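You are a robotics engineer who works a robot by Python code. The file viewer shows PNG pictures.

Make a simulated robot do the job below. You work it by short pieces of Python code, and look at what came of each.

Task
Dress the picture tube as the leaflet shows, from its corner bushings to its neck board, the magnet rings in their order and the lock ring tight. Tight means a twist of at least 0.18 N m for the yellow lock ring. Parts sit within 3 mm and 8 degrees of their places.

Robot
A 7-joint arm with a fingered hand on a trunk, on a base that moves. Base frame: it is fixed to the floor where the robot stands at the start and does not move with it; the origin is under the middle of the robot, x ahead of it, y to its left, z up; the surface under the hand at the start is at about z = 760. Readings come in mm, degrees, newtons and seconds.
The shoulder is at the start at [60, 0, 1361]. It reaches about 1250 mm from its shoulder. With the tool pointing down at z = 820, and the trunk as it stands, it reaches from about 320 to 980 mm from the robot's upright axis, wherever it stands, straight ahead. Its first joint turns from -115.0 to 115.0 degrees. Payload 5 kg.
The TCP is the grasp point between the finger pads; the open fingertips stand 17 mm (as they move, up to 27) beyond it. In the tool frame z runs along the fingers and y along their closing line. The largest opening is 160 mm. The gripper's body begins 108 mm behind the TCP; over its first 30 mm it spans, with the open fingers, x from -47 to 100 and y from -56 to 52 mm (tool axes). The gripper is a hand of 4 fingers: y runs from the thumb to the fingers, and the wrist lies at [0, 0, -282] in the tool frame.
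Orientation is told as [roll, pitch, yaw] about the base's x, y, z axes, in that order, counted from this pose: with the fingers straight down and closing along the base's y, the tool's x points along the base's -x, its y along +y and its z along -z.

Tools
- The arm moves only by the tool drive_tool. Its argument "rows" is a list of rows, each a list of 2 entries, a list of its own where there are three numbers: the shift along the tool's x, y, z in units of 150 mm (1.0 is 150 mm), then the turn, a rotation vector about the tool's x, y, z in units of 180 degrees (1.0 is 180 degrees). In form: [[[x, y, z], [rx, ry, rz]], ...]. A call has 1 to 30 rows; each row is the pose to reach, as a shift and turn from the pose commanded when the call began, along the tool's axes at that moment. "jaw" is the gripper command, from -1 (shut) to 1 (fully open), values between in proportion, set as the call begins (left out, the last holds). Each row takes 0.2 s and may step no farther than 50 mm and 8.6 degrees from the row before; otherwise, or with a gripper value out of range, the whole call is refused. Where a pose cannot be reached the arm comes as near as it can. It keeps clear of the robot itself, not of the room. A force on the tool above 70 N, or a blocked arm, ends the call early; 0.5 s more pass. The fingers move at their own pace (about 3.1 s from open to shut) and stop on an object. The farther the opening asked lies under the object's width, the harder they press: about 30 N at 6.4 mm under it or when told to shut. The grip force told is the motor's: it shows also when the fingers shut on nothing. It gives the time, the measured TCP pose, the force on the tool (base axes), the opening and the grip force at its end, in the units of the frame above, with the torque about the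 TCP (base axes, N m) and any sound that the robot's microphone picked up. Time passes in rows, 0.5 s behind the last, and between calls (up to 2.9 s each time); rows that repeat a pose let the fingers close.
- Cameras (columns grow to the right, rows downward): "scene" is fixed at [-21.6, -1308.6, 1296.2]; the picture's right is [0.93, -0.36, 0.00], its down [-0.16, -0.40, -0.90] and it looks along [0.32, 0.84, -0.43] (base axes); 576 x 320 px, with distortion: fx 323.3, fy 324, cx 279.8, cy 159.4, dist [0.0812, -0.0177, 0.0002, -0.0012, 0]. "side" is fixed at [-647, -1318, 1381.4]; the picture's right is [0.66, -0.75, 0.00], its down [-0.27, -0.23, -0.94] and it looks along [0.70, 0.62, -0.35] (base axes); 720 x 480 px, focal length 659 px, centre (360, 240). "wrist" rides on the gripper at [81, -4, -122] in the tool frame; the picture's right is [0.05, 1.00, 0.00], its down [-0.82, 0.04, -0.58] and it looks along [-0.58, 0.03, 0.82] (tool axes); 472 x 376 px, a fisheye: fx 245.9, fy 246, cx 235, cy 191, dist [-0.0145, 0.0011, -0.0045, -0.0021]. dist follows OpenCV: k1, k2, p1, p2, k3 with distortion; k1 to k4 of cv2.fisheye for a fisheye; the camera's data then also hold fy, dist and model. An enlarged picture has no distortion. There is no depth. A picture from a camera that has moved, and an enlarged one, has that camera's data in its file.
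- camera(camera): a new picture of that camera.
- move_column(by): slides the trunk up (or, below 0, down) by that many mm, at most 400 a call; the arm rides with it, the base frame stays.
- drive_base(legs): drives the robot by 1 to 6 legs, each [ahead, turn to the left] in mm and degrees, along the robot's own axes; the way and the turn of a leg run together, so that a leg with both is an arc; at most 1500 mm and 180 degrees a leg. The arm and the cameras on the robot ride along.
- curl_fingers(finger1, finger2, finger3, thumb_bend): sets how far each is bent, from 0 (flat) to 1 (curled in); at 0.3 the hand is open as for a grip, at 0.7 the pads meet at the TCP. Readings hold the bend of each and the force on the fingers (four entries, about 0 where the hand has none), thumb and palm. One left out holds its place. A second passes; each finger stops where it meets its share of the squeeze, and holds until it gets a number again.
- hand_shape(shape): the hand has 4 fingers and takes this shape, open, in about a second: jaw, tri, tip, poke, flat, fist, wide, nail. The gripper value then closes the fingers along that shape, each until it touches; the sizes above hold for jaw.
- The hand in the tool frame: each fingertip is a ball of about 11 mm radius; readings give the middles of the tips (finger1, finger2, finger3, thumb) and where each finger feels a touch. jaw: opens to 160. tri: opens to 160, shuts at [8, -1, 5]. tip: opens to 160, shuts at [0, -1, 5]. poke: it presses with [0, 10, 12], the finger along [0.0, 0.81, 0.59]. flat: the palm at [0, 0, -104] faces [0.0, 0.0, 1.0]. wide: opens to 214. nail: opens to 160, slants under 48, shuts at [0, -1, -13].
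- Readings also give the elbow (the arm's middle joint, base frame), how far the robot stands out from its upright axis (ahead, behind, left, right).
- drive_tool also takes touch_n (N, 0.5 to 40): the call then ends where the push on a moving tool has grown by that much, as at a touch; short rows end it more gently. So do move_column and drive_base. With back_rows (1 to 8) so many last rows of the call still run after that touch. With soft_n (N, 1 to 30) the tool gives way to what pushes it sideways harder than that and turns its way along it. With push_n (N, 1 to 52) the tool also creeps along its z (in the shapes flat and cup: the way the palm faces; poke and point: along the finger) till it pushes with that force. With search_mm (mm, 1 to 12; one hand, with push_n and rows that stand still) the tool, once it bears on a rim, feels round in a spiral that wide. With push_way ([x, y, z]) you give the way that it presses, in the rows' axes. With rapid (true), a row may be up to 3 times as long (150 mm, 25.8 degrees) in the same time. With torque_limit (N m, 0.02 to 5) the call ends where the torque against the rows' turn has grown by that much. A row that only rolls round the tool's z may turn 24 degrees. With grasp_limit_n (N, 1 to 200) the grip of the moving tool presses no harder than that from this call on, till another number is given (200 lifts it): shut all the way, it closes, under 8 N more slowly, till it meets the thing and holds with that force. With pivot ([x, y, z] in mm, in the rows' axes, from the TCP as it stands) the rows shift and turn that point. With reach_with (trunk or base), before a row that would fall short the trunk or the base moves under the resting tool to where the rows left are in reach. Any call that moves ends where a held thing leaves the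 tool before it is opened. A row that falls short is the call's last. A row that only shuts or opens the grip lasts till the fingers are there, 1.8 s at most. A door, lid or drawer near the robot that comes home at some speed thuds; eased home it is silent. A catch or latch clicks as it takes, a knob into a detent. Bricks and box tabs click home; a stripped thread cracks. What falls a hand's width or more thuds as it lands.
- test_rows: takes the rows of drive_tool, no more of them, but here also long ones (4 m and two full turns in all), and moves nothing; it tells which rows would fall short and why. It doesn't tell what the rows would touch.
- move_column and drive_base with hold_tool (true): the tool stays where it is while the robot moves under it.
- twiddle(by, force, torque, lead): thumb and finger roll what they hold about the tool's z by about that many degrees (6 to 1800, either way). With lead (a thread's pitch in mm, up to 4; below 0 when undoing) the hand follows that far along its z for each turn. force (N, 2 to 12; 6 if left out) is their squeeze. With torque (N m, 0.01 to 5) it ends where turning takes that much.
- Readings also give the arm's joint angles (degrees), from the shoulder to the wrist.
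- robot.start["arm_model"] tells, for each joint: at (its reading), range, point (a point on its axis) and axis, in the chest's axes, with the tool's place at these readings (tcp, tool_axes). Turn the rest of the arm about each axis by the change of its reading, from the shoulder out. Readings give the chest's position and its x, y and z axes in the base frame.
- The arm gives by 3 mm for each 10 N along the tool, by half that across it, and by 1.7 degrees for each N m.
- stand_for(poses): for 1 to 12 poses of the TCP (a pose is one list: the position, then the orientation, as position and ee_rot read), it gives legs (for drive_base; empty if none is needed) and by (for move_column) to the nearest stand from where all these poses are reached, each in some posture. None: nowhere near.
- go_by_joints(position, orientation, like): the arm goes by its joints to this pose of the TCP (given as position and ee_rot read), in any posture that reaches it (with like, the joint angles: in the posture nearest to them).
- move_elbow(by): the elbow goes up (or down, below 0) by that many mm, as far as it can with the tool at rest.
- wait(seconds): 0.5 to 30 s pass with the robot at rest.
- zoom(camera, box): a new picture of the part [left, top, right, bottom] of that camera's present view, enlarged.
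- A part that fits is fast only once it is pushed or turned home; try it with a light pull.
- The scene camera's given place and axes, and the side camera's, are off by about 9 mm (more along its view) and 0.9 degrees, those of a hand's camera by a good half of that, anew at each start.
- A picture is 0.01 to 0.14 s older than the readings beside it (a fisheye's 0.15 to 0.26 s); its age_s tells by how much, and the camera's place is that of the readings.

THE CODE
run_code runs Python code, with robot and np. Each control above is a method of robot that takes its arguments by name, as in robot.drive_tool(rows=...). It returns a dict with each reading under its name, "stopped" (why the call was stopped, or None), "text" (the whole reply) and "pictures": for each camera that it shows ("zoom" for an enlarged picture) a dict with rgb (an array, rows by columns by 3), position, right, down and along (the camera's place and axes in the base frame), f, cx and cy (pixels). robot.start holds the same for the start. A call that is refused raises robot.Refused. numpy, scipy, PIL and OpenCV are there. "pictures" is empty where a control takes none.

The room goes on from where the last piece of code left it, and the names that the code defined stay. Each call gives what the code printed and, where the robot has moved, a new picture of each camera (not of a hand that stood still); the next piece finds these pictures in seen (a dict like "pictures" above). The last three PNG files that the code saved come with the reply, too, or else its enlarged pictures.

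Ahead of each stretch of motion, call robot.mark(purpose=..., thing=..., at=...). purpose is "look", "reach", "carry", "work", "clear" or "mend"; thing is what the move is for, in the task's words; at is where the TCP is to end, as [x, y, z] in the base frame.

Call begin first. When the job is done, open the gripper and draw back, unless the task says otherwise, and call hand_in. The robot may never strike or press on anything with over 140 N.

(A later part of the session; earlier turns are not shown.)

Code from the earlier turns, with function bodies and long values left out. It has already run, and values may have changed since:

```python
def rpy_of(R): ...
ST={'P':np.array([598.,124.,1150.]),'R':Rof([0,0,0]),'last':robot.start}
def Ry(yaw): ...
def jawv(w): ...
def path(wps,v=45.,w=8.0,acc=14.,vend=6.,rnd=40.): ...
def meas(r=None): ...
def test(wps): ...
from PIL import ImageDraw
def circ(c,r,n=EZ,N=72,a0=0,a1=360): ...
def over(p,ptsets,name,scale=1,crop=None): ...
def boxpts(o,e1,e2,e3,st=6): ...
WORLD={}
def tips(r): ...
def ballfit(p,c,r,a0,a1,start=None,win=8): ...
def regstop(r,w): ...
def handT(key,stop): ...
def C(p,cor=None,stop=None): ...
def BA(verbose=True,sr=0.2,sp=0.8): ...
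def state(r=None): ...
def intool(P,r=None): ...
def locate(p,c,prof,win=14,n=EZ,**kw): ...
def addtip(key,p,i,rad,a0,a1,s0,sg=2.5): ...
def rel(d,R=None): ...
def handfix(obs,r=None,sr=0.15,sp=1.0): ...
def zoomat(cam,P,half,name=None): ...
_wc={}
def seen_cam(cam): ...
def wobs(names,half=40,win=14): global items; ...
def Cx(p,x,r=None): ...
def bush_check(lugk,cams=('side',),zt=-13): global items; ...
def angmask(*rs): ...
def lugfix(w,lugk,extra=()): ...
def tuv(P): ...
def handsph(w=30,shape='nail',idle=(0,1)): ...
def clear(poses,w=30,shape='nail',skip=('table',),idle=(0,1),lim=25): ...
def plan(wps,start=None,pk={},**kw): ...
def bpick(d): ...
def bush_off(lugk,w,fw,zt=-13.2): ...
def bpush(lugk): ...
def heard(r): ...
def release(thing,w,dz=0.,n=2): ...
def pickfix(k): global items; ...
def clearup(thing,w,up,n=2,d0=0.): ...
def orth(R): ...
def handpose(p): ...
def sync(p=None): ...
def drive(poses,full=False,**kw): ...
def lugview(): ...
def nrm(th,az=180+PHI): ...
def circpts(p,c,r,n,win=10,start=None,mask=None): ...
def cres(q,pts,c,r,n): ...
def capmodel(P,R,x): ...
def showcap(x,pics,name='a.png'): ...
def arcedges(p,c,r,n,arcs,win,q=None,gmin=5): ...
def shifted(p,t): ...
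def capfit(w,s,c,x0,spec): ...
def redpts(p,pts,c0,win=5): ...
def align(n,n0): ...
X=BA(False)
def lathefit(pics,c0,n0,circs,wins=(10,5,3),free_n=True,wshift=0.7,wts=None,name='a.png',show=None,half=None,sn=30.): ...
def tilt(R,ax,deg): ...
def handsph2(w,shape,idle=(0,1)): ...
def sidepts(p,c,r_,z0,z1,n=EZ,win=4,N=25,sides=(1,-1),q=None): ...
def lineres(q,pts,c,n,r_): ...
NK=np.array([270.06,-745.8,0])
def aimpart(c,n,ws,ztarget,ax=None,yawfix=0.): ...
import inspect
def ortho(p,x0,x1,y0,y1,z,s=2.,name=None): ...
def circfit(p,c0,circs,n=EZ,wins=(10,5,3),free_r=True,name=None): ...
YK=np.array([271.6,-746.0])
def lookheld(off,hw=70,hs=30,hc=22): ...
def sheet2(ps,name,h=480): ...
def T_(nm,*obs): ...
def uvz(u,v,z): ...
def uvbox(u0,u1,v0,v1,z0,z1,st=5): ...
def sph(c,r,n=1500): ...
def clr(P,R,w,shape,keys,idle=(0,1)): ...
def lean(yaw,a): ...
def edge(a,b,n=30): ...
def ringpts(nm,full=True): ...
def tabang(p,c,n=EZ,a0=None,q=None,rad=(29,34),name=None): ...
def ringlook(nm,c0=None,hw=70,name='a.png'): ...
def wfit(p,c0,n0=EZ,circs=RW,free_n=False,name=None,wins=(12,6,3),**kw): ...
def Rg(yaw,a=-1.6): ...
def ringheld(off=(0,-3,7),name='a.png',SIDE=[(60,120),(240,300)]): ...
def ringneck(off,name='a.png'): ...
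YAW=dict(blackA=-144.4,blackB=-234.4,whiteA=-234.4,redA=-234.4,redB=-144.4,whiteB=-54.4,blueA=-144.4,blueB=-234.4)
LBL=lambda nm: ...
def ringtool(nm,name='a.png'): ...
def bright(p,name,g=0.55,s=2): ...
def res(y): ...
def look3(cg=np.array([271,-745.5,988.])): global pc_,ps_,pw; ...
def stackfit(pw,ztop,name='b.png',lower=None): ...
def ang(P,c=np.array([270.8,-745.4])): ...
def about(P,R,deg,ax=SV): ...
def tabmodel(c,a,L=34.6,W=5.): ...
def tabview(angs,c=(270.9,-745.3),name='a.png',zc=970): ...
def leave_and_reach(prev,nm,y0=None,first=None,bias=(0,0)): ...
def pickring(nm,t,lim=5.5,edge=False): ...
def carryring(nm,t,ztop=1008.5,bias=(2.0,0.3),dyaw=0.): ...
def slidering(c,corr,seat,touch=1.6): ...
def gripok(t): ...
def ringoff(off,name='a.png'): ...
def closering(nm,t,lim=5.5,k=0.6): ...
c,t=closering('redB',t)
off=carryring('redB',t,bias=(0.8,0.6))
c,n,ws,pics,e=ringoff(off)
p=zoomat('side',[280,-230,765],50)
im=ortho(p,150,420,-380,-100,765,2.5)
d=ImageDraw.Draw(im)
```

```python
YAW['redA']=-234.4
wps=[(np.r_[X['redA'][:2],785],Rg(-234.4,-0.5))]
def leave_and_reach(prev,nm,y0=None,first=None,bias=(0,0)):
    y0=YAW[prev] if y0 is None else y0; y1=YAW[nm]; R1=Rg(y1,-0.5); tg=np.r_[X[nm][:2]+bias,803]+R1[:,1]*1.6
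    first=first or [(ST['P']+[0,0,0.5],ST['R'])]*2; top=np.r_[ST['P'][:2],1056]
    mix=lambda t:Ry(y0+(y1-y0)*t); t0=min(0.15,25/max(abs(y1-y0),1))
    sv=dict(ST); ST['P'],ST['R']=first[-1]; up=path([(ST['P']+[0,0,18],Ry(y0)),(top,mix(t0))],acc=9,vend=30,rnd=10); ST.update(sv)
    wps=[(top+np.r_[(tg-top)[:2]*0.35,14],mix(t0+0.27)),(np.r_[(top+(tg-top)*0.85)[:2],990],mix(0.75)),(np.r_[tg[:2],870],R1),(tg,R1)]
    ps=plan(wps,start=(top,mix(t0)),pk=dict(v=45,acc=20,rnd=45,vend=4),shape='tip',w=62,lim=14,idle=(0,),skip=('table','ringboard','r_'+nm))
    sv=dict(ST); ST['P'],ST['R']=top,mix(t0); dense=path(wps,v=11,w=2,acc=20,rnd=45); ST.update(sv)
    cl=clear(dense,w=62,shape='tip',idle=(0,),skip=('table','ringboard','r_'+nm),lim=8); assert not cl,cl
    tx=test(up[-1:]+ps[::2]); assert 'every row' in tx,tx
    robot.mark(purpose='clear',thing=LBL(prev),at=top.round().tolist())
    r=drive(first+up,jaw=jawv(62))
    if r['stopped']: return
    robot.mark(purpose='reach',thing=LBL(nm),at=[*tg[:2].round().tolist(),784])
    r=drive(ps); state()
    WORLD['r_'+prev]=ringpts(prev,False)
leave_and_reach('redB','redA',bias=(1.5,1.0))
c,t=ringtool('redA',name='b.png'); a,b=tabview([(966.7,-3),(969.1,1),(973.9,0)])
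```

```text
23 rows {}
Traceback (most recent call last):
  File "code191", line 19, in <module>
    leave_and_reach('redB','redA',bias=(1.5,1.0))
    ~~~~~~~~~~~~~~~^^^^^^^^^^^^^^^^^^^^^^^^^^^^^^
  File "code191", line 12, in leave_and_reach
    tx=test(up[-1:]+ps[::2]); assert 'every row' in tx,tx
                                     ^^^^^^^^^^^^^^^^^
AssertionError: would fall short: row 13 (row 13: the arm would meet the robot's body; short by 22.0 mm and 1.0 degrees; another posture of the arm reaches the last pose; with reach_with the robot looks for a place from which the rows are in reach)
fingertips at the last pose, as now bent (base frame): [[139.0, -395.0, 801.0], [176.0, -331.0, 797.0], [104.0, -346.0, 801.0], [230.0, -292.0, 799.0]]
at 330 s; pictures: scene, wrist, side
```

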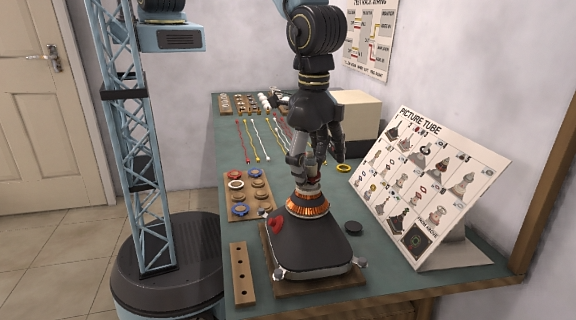

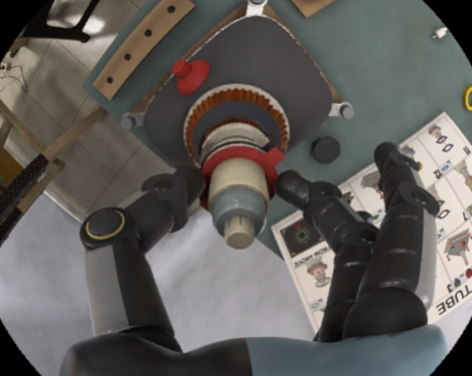

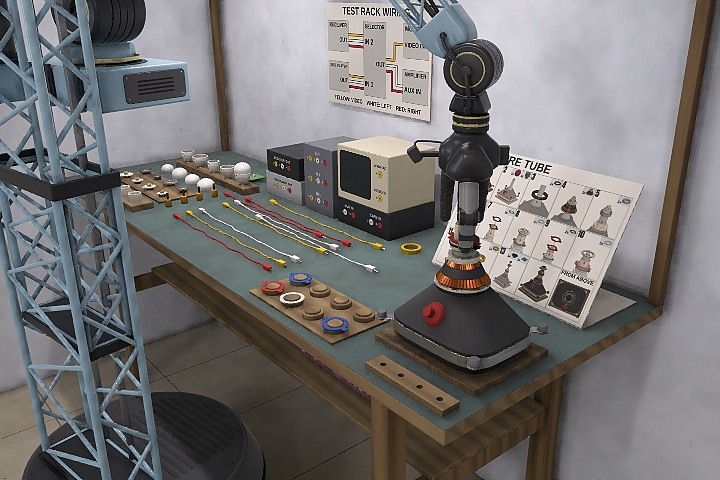

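```python
top=np.r_[ST['P'][:2],1056]
def tst(nm,yaw,z=785,via=None):
    R1=Rg(yaw,-0.5); tg=np.r_[X[nm][:2],z]
    w=[(top,Ry(-54.4)),((top+tg)/2+[0,0,120],Ry((yaw-54.4)/2)),(tg+[0,0,120],R1),(tg+[0,0,60],R1),(tg+[0,0,20],R1),(tg,R1)]
    return test(w).split('\n')[0]
for nm,yaw in (('redA',-234.4),('redA',-54.4),('redA',-40),('redA',-144.4),('redA',-220),('redA',-250),('redA',25),('whiteA',-234.4),('blueA',-144.4),('blueA',-54.4),('blueB',-234.4)): print(nm,yaw,tst(nm,yaw))
print(robot.stand_for(poses=[[*X['redA'][:2],785,0,0,125.6],[*X['whiteA'][:2],785,0,0,125.6],[270,-746,1080,0,0,125.6],[270,-746,975,0,0,125.6]]))
print(ST['last']['text'])
```

```text
redA -234.4 every row is in reach
redA -54.4 every row is in reach
redA -40 every row is in reach
redA -144.4 every row is in reach
redA -220 every row is in reach
redA -250 every row is in reach
redA 25 every row is in reach
whiteA -234.4 every row is in reach
blueA -144.4 every row is in reach
blueA -54.4 every row is in reach
blueB -234.4 would fall short: row 3, 4, 5, 6 (row 3: the arm would meet the robot's body; short by 45.0 mm and 66.0 degrees; another posture of the arm reaches the last pose; with reach_with the robot looks for a place from which the rows are in reach)
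{'stopped': None, 'text': 'legs: []\nby: 0.0', 'legs': [], 'by': 0.0, 'pictures': {}}
time_s: 329.7
position: [272.8, -743.9, 981.5]
ee_rot: [0.3, 0.3, -54.4]
ft_force: [0.4, 0.4, 2.5]
torque: [-0.06, 0.01, 0.02]
grip_width: 44.7
grip_force: 5.6
shape: tip
bend: [0.24, 0.6, 0.24, 0.59]
finger forces: [0.1, 4.1, 0.0, 0.0, 4.2, 0.1]
fingertips: [[29.9, 98.5, 3.2], [0.3, 31.5, 5.8], [-29.8, 98.0, 2.6], [0.1, -36.2, 4.0]]
touch: [-, [0.1, 23.3, 5.9], -, [-0.1, -28.4, 7.2]]
joint angles: [76.1, 56.9, 3.2, 82.4, -3.6, 41.2, -107.3]
elbow: [167.2, -425.7, 1584.0]
joints allow a turn about the tool's z of: [320.0, -100.0]
trunk travel left (down, up): [-702.0, 288.0]
robot x, y, heading: [0.6, 0.9, -0.1]
stands out: [387.0, 310.0, 350.0, 811.0]
chest position: [-0.5, -1.3, 1346.4]
chest axes: [[1.0, 0.0, 0.0], [0.0, 1.0, 0.0002], [0.0, -0.0002, 1.0]]
at 330 s; pictures: scene, wrist, side
```

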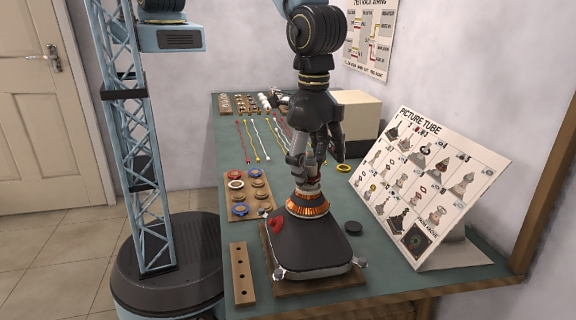

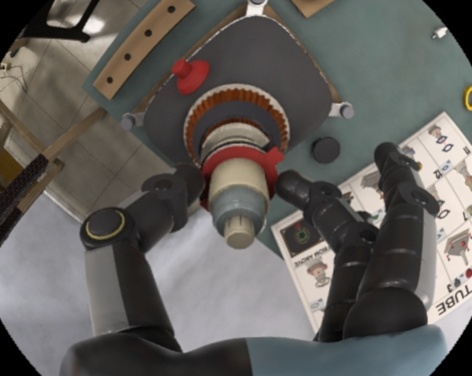

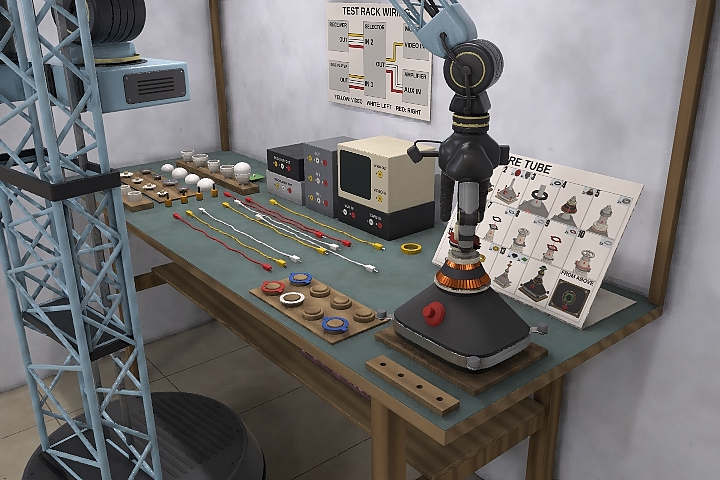

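```python
YAW['redA']=-54.4
WORLD['redplug']=boxpts([268,-218,760.5],[13,-2,0],[7,36,0],[0,0,12],st=3)
src=inspect.getsource(leave_and_reach).replace("lim=8); assert","lim=5); assert"); exec(src)
leave_and_reach('redB','redA',bias=(0.3,0.0))
c,t=ringtool('redA',name='b.png'); a,b=tabview([(966.7,-3),(969.1,1),(973.9,0)])
```

```text
16 rows {}
t 332.4 pos [272.1, -743.2, 1055.7] rot [-0.1, -0.2, -54.3] F [0.5, 0.4, -0.3] T [-0.01, -0.01, -0.01] w 62.0 g 0.0 | stopped: None
   meas-cmd [-1.07  0.82 -0.3 ]
t 336.0 pos [203.4, -310.3, 804.7] rot [0.6, 0.1, -54.4] F [0.5, -0.1, -0.4] T [0.08, 0.03, -0.01] w 62.0 g 0.2 | stopped: None
   meas-cmd [0.4  1.83 1.69]
bend [0.03, 0.55, 0.01, 0.54] ff [0.1, 0.0, 0.0, 0.1, 0.0, 0.1] tips [[29.1, 122.5, -12.4], [0.8, 41.2, 6.6], [-29.7, 125.0, -15.4], [0.1, -43.4, 3.7]] cmd [ 203.   -312.13  803.01] [  0.5   0.  -54.4]
redA [ 200.94 -312.06  779.12] in tool [-1.76 -3.17 25.27]
at 336 s; pictures: scene, wrist, side, b.png, a.png
```

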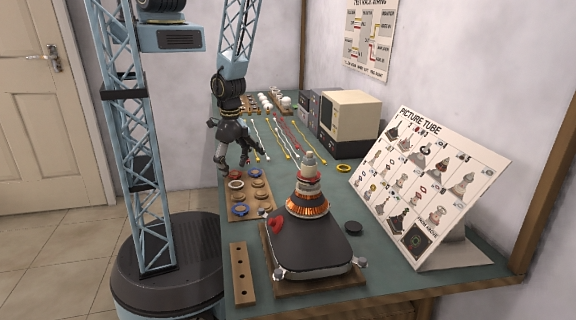

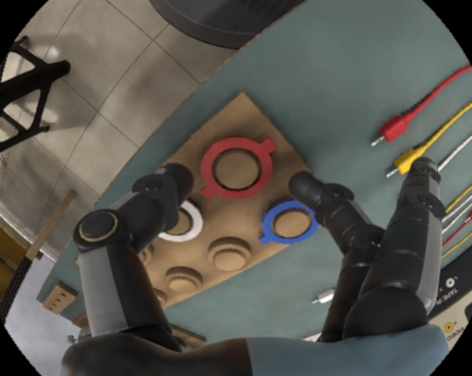

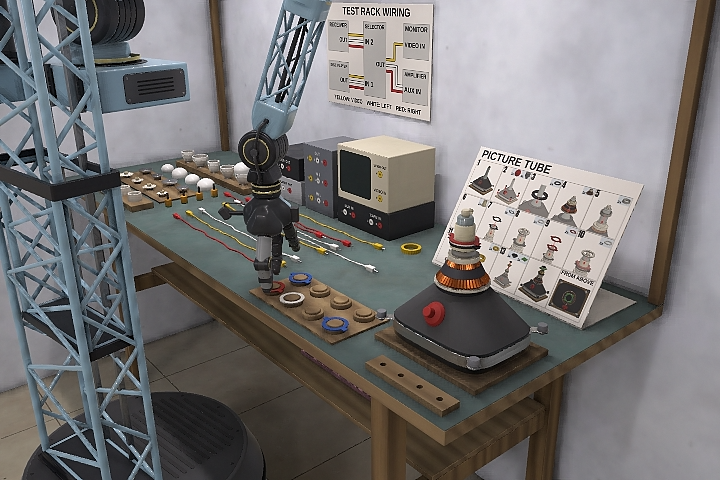

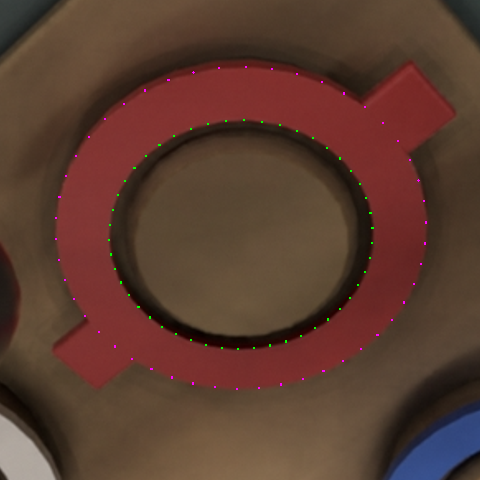

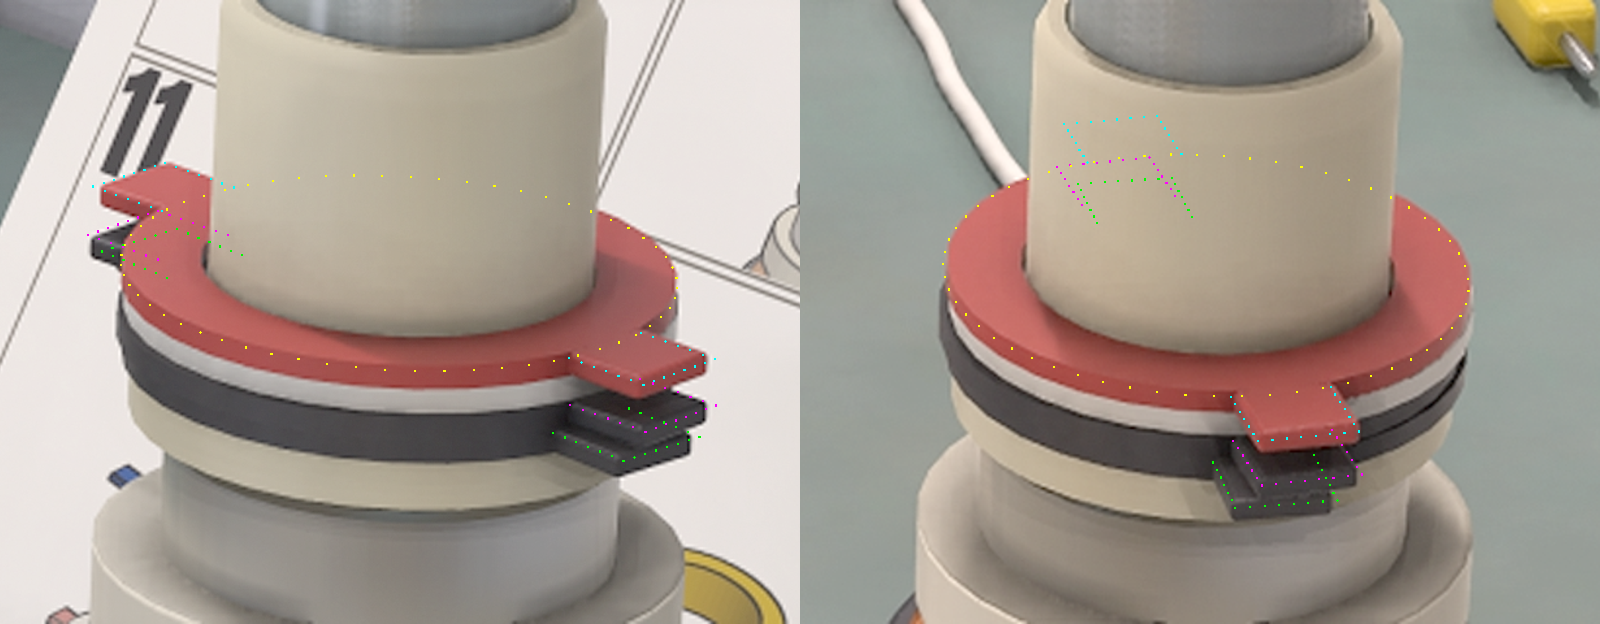

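```python
def pickring(nm,t,lim=5.5,k=0.55):
    Pm,Rm=meas(); d=Rm@np.array([t[0],t[1]+1.5,0])*k; P0=ST['P']+np.r_[d[:2],0]; R_=ST['R']
    zt=ST['P'][2]-(t[2]-6.1); z0=ST['P'][2]
    zs=[z0-2,z0-6,zt+8,zt+4.5,zt+2,zt+0.5,zt-1,zt-2.4]
    r=drive([(np.r_[P0[:2],z],R_) for z in zs],touch_n=1.8); state(); print(r.get('touch'))
    c,t=ringtool(nm)
    ok=abs(t[0])<3 and abs(t[1]+1.5)<3.5 and 4.8<t[2]<7.3
    if not ok: print('NOT CLOSED'); return c,t
    return closering(nm,t,lim,k=0.6 if abs(t[0])>1.3 or abs(t[1]+1.5)>2 else 0)
def gripok(t):
    r=ST['last']; return r['finger forces'][1]>2.4 and 44<r['grip_width']<49 and abs(t[0])<2.3 and 4.8<t[2]<7.6
c,t=pickring('redA',t)
if gripok(t):
    off=carryring('redA',t,bias=(1.4,0.8)); c,n,ws,pics,e=ringoff(off)
```

```text
t 338.1 pos [202.8, -314.8, 783.8] rot [0.5, 0.1, -54.4] F [-0.5, 0.6, 0.8] T [-0.02, 0.04, -0.01] w 62.4 g 0.0 | stopped: stopped in row 8: the force on the tool changed by as much as was asked; the commanded pose now lies on the row's line, as far along as the tool got
   meas-cmd [-0.01 -1.35  0.  ]
bend [0.03, 0.55, 0.01, 0.54] ff [0.1, 0.1, 0.0, 0.0, 0.4, 0.1] tips [[29.1, 122.5, -12.4], [0.8, 41.2, 6.6], [-29.7, 125.0, -15.4], [0.1, -43.4, 3.7]] cmd [ 202.81 -313.45  783.8 ] [  0.5   0.  -54.4]
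[None, None, None, [-2.6, -50.3, 17.4]]
redA [ 202.59 -312.31  779.4 ] in tool [-0.   -0.    6.46]
t 340.0 pos [202.8, -314.6, 784.0] rot [0.5, 0.1, -54.4] F [0.1, 0.6, 0.5] T [0.0, 0.06, 0.03] w 45.5 g 5.7 | stopped: None
['mean force: [-0.48, -0.17, 1.49]']
   meas-cmd [-0.01 -1.15  0.2 ]
bend [0.2, 0.59, 0.19, 0.58] ff [0.0, 4.8, 0.0, 0.1, 5.8, 0.0] tips [[30.0, 102.4, 1.5], [0.5, 33.8, 5.8], [-29.4, 104.0, -0.3], [-0.5, -36.3, 3.9]] cmd [ 202.81 -313.45  783.8 ] [  0.5   0.  -54.4]
[None, [-0.2, 23.5, 6.9], None, [0.2, -28.7, 8.5]]
redA [ 202.22 -312.98  779.24] in tool [-0.46 -0.85  6.79]
18 rows {}
clear ring 33.6 hand 31.0
t 344.5 pos [272.0, -744.4, 1016.2] rot [0.6, 0.2, -54.4] F [-0.4, 0.0, -0.3] T [0.01, -0.03, -0.01] w 45.3 g 5.5 | stopped: None
   meas-cmd [-0.17 -0.23  0.3 ]
bend [0.25, 0.59, 0.22, 0.58] ff [0.1, 4.8, 0.1, 0.0, 4.7, 0.0] tips [[30.1, 96.8, 2.8], [0.5, 33.8, 5.8], [-30.0, 99.8, 2.9], [-0.5, -36.3, 3.9]] cmd [ 272.17 -744.17 1015.9 ] [  0.5   0.  -54.4]
[None, [-0.4, 24.9, 7.6], None, [-0.2, -26.2, 7.6]]
ring [ 272.32 -745.65 1008.73] [ 0. -0.  1.] ws [ 0.29 -0.15 -0.1 ] tool [-0.83 -0.79  7.84] | off wrist [-3.78  1.74] fixed [-1.    1.65] use [-1.    1.72] base [1.98 0.18] tabs [(np.float64(56.0), np.float64(0.5)), (np.float64(113.8), np.float64(-0.5))]
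at 344 s; pictures: scene, wrist, side, a.png, b.png
```

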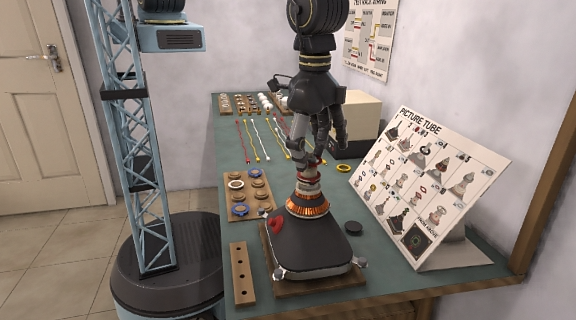

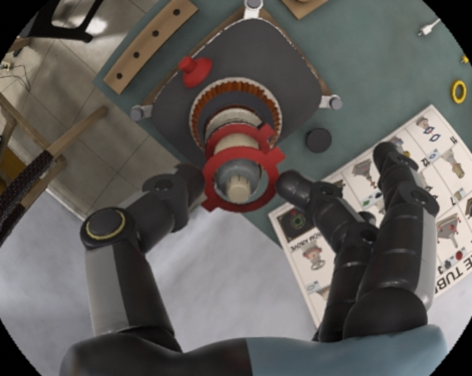

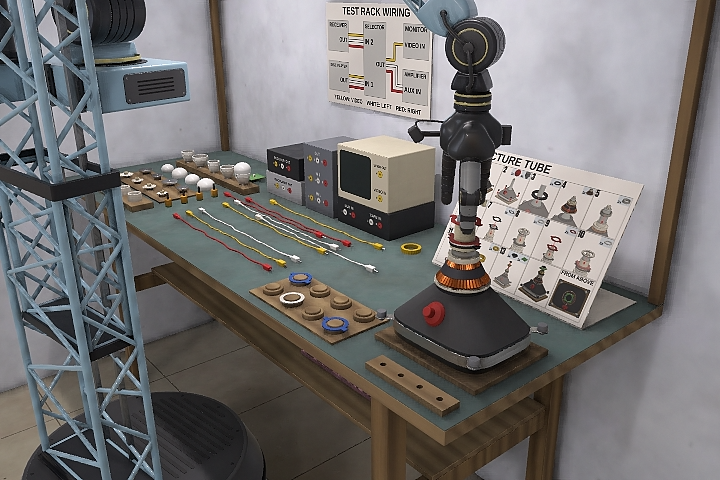

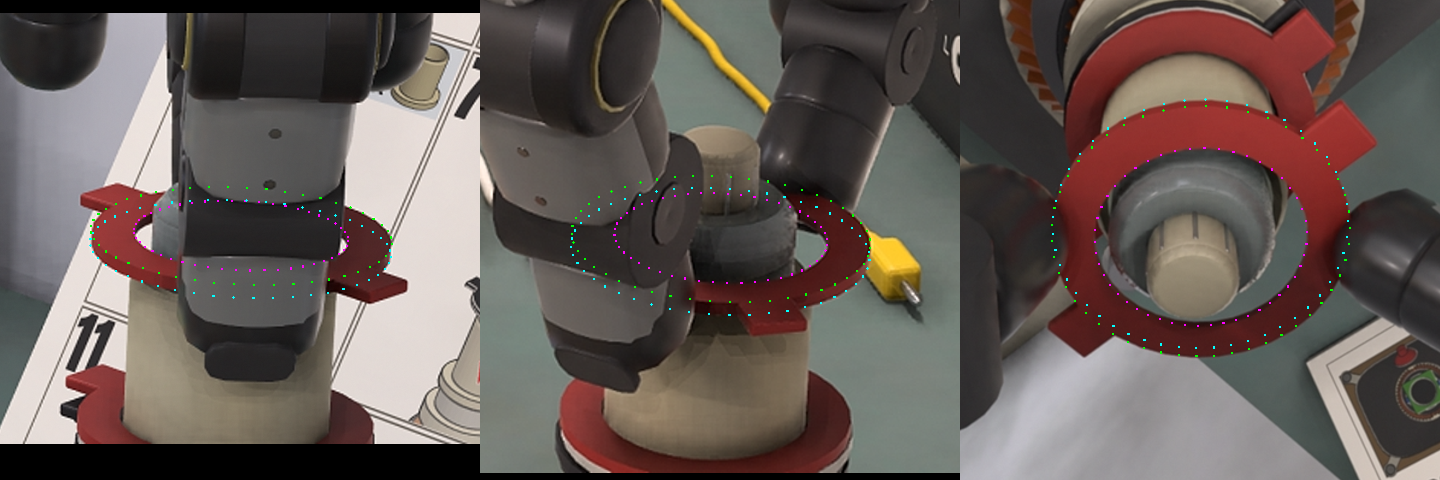

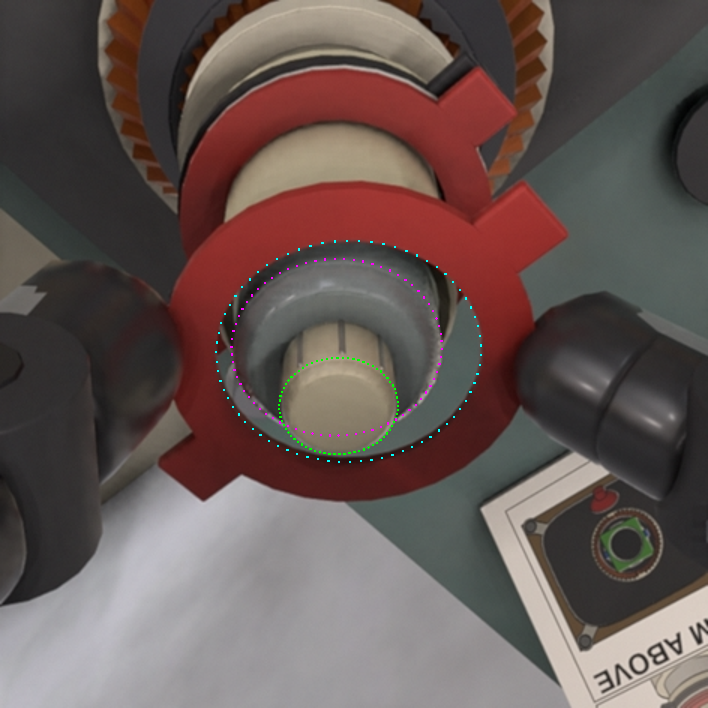

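```python
old=pics; _wc['t']=None
c,n,ws,pics,e=ringoff(intool(c-ws))
print([ {k:v for k,v in p.items() if 'age' in k} for p in pics+old], np.abs(old[2]['rgb'].astype(int)-pics[2]['rgb']).mean())
Pm,Rm=meas(); q=shifted(pics[2],ws)
E=[circ(np.r_[NK[:2],1026.2],7.5),circ(np.r_[NK[:2],1013.3],14.2),circ(np.r_[270.9,-745.3,974.2],26),circ(np.r_[YK,947],27.5)]
qq=dict(q); qq['rgb']=pics[2]['rgb']; over(qq,E,'c.png',1.5); print(Pm,rpy_of(Rm))
```

```text
ring [ 272.32 -745.7  1008.68] [ 0. -0.  1.] ws [ 0.25 -0.16 -0.09] tool [-0.88 -0.79  7.9 ] | off wrist [-3.82  1.75] fixed [-1.04  1.62] use [-1.04  1.71] base [2.   0.15] tabs [(np.float64(52.7), np.float64(0.5)), (np.float64(106.7), np.float64(-0.5))]
[{'age_s': 0.039}, {'age_s': 0.029}, {'age_s': 0.227}, {'age_s': 0.039}, {'age_s': 0.029}, {'age_s': 0.227}] 6.74515225509911
[ 272.14 -744.44 1016.68] [  0.65   0.13 -54.51]
at 344 s; pictures: a.png, b.png, c.png
```

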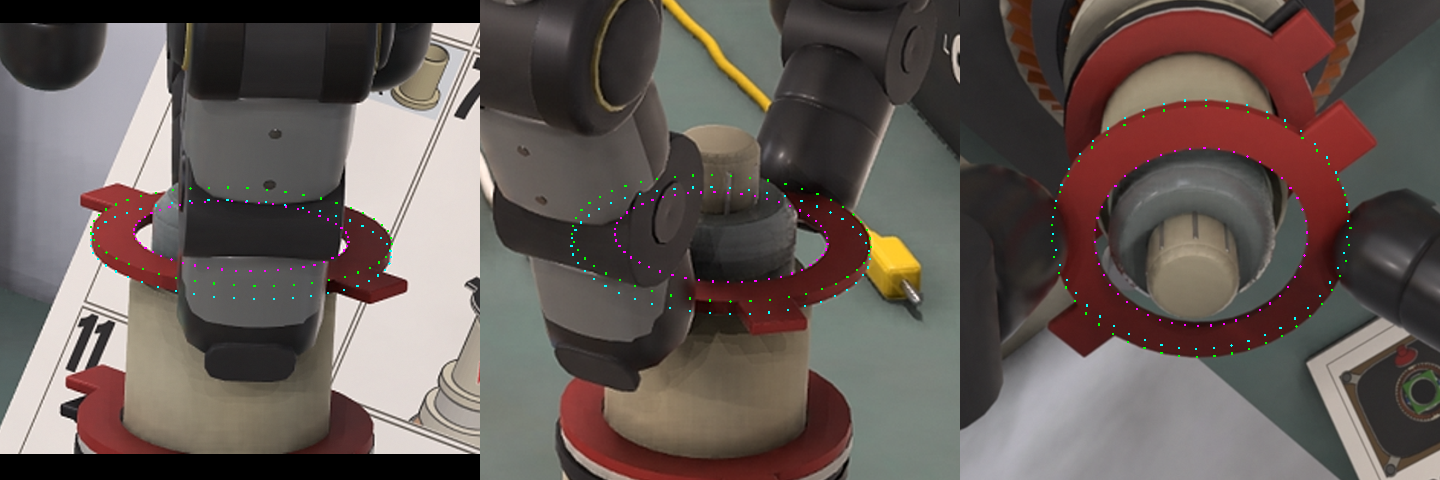

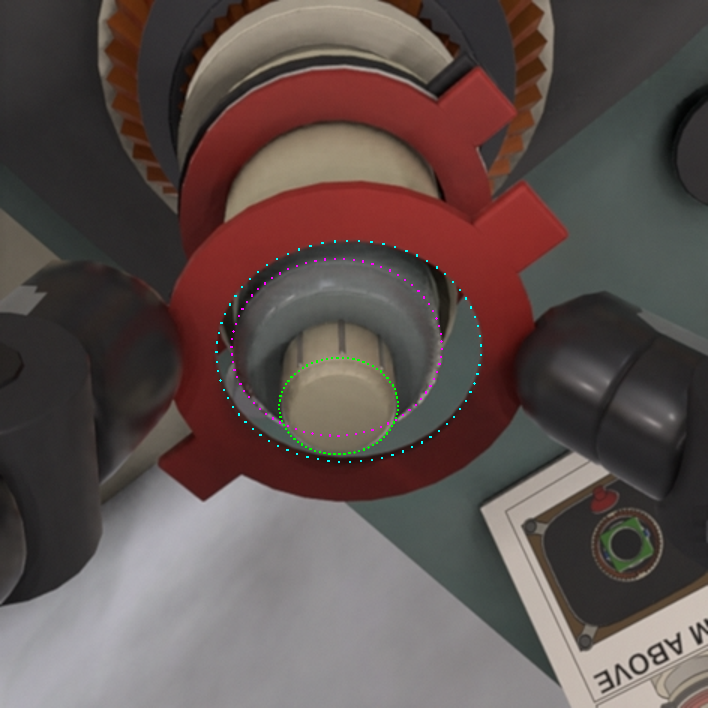

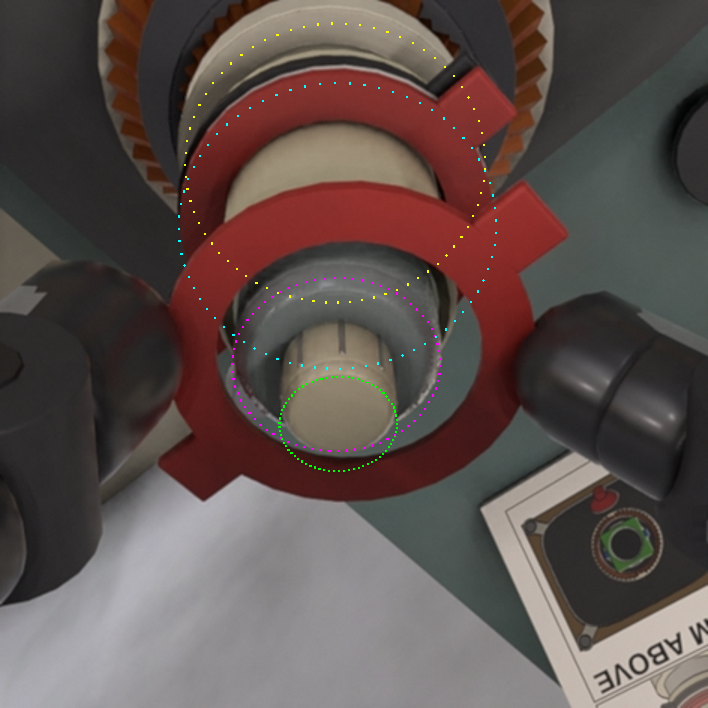

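```python
r=slidering(c,-e*0.8,976.6)
look3(np.array([271,-745.5,985.]))
```

```text
t 347.0 pos [271.9, -743.5, 993.3] rot [0.6, 0.1, -54.4] F [-0.1, -1.2, -1.1] T [-0.03, 0.03, 0.02] w 45.1 g 5.2 | stopped: stopped in row 10: the force on the tool changed by as much as was asked; the commanded pose now lies on the row's line, as far along as the tool got
   meas-cmd [1.1  0.64 0.02]
bend [0.25, 0.59, 0.22, 0.58] ff [0.0, 4.6, 0.0, 0.1, 5.1, 0.0] tips [[30.1, 96.8, 2.8], [0.0, 31.9, 5.1], [-30.0, 99.8, 2.9], [-0.5, -36.3, 3.9]] cmd [ 270.8  -744.14  993.28] [  0.5   0.  -54.4]
[None, [-0.5, 24.2, 7.2], None, [0.1, -26.4, 8.4]]
at 347 s; pictures: scene, wrist, side, a.png
```

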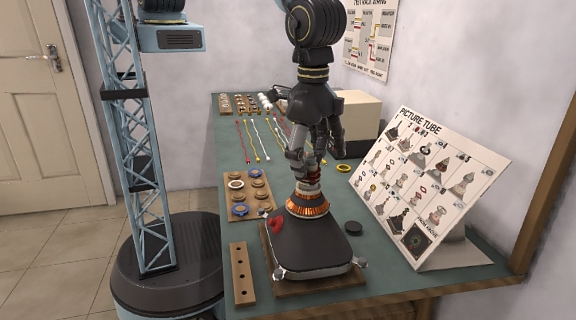

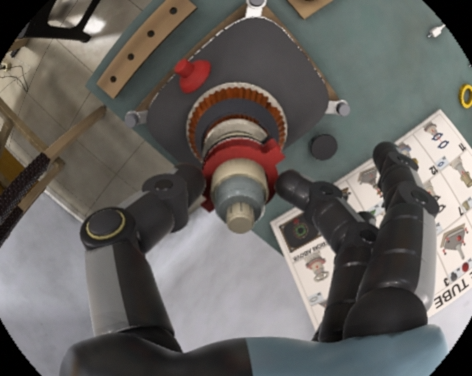

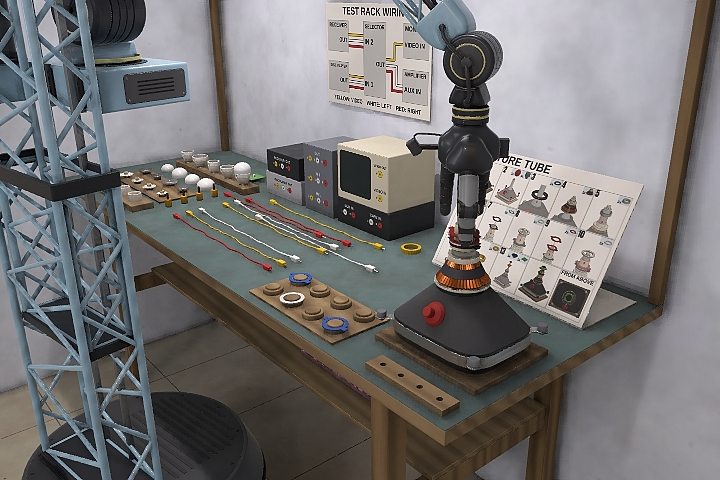

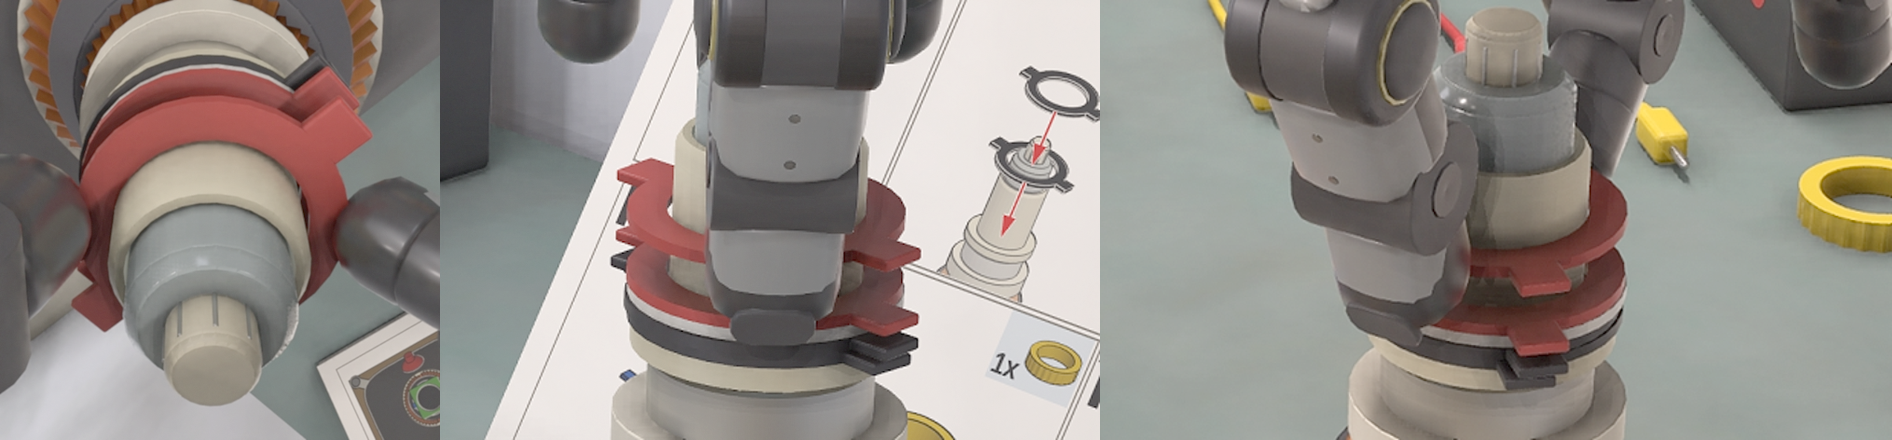

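```python
P1=ST['P']+[-0.4,-0.4,0]
r=drive([(P1+[0,0,-z],ST['R']) for z in (3,6,7.5,8.3)],touch_n=3); state()
look3(np.array([271,-745.5,985.]))
def tst2(prev_y,nm,yaw,y0=None):
    y0=prev_y; y1=yaw; R1=Rg(y1,-0.5); tg=np.r_[X[nm][:2],803]+R1[:,1]*1.6; top=np.r_[ST['P'][:2],1056]
    mix=lambda t:Ry(y0+(y1-y0)*t); t0=min(0.15,25/max(abs(y1-y0),1))
    wps=[(top+np.r_[(tg-top)[:2]*0.35,14],mix(t0+0.27)),(np.r_[(top+(tg-top)*0.85)[:2],990],mix(0.75)),(np.r_[tg[:2],870],R1),(tg,R1)]
    ps=plan(wps,start=(top,mix(t0)),pk=dict(v=45,acc=20,rnd=45,vend=4),shape='tip',w=62,lim=14,idle=(0,),skip=('table','ringboard','r_'+nm))
    print(nm,yaw,test([(top,mix(t0))]+ps+[(tg-[0,0,19],R1)]).split('\n')[0], {k:v for k,v in clr(tg-[0,0,18.5],R1,62,'tip',[k for k in WORLD if k not in('table','ringboard','r_'+nm)]).items() if v<12})
WORLD['r_redA']=ringpts('redA',False)
for y in (15,22,28,-234.4): tst2(-54.4,'whiteA',y)
```

```text
t 348.2 pos [271.0, -744.2, 986.3] rot [0.6, 0.1, -54.4] F [0.4, 0.0, 0.7] T [0.02, 0.0, 0.04] w 45.1 g 5.5 | stopped: None
   meas-cmd [0.6  0.34 1.32]
bend [0.25, 0.59, 0.22, 0.58] ff [0.0, 4.9, 0.1, 0.0, 4.7, 0.0] tips [[30.1, 96.8, 2.8], [0.0, 31.9, 5.1], [-30.0, 99.8, 2.9], [-0.5, -36.3, 3.9]] cmd [ 270.4  -744.54  984.98] [  0.5   0.  -54.4]
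14 rows {}
whiteA 15 every row is in reach {'r_redA': -2.6, 'r_blackB': 6.5}
14 rows {}
whiteA 22 every row is in reach {'r_redA': 2.3, 'r_blackB': 10.8}
14 rows {}
whiteA 28 every row is in reach {'r_redA': 8.3}
23 rows {}
whiteA -234.4 would fall short: row 22, 23, 24 (row 22: the arm would meet the robot's body; short by 0.0 mm and 4.0 degrees; another posture of the arm reaches the last pose; with reach_with the robot looks for a place from which the rows are in reach) {}
at 348 s; pictures: scene, wrist, side, a.png
```

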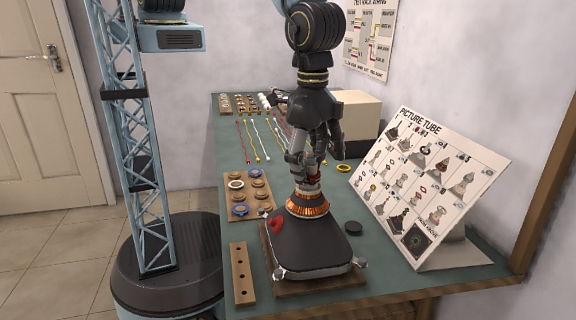

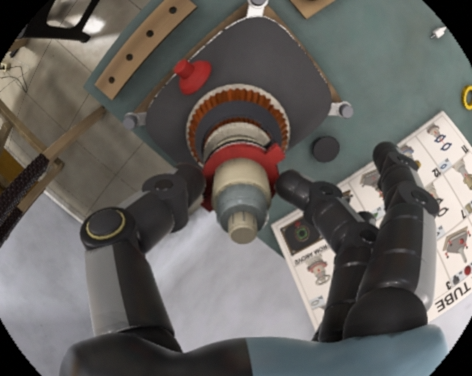

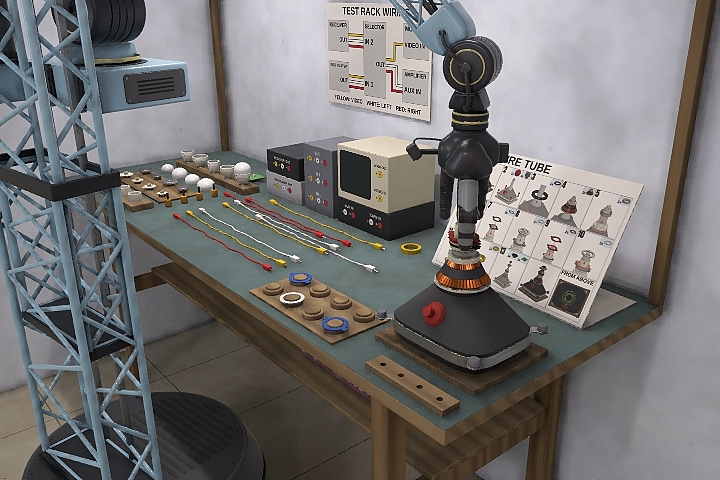

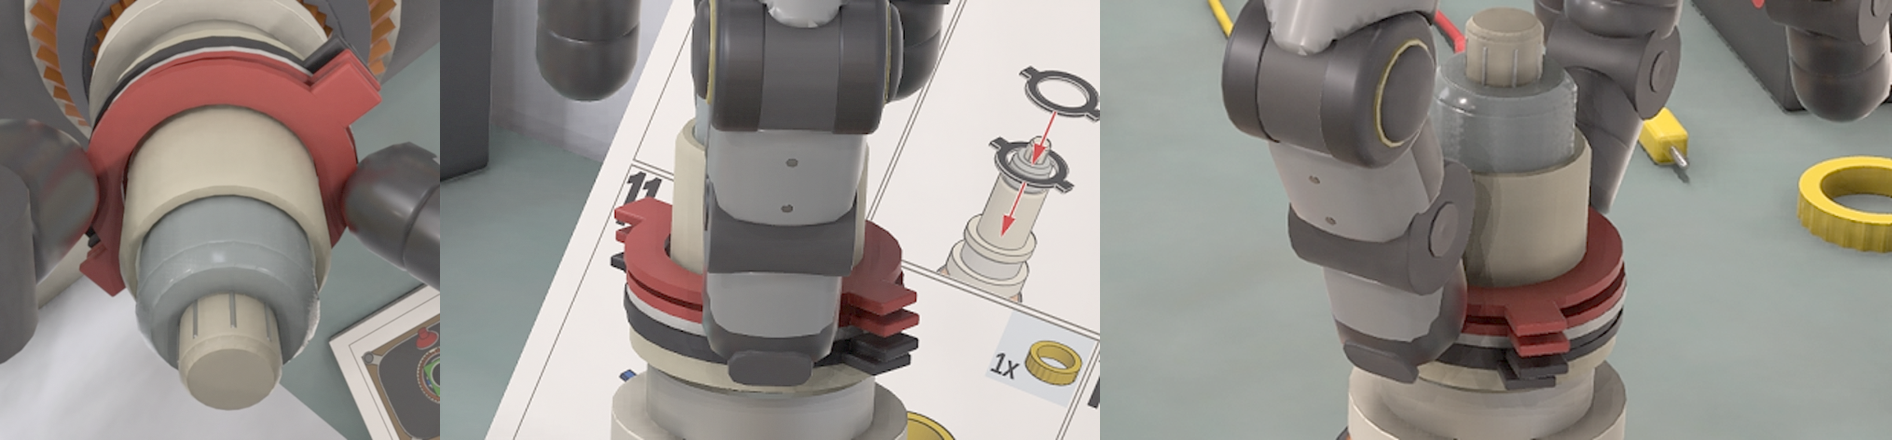

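```python
YAW['whiteA']=27.
leave_and_reach('redA','whiteA',bias=(0.0,0.0),first=[(ST['P']+[0,0,-0.8],ST['R']),(ST['P']+[0,0,-0.5],ST['R'])])
print(ST['last']['joint angles'])
c,t=ringtool('whiteA',name='b.png'); a,b=tabview([(966.7,-3),(969.1,1),(974.2,0),(976.7,0)])
```

```text
14 rows {}
t 351.1 pos [269.7, -743.4, 1056.6] rot [0.2, 0.1, -42.1] F [-0.3, 0.8, 0.1] T [0.0, 0.0, -0.01] w 61.2 g 0.1 | stopped: None
   meas-cmd [-0.7   1.14  0.6 ]
t 354.4 pos [186.2, -385.7, 805.9] rot [0.3, -0.1, 27.0] F [-0.2, -0.1, -0.1] T [0.01, -0.01, -0.04] w 61.9 g 0.1 | stopped: None
   meas-cmd [-2.4  -1.24  2.89]
bend [0.01, 0.55, 0.02, 0.55] ff [0.0, 0.1, 0.0, 0.0, 0.1, 0.0] tips [[29.3, 125.5, -14.5], [0.0, 40.9, 6.1], [-29.4, 124.1, -15.3], [0.2, -43.6, 4.0]] cmd [ 188.6  -384.46  803.01] [ 0.5  0.  27. ]
[61.7, 62.2, -9.8, 130.4, -36.5, -14.6, -147.6]
whiteA [ 189.03 -386.22  778.13] in tool [-1.69 -1.73 27.88]
at 354 s; pictures: scene, wrist, side, b.png, a.png
```

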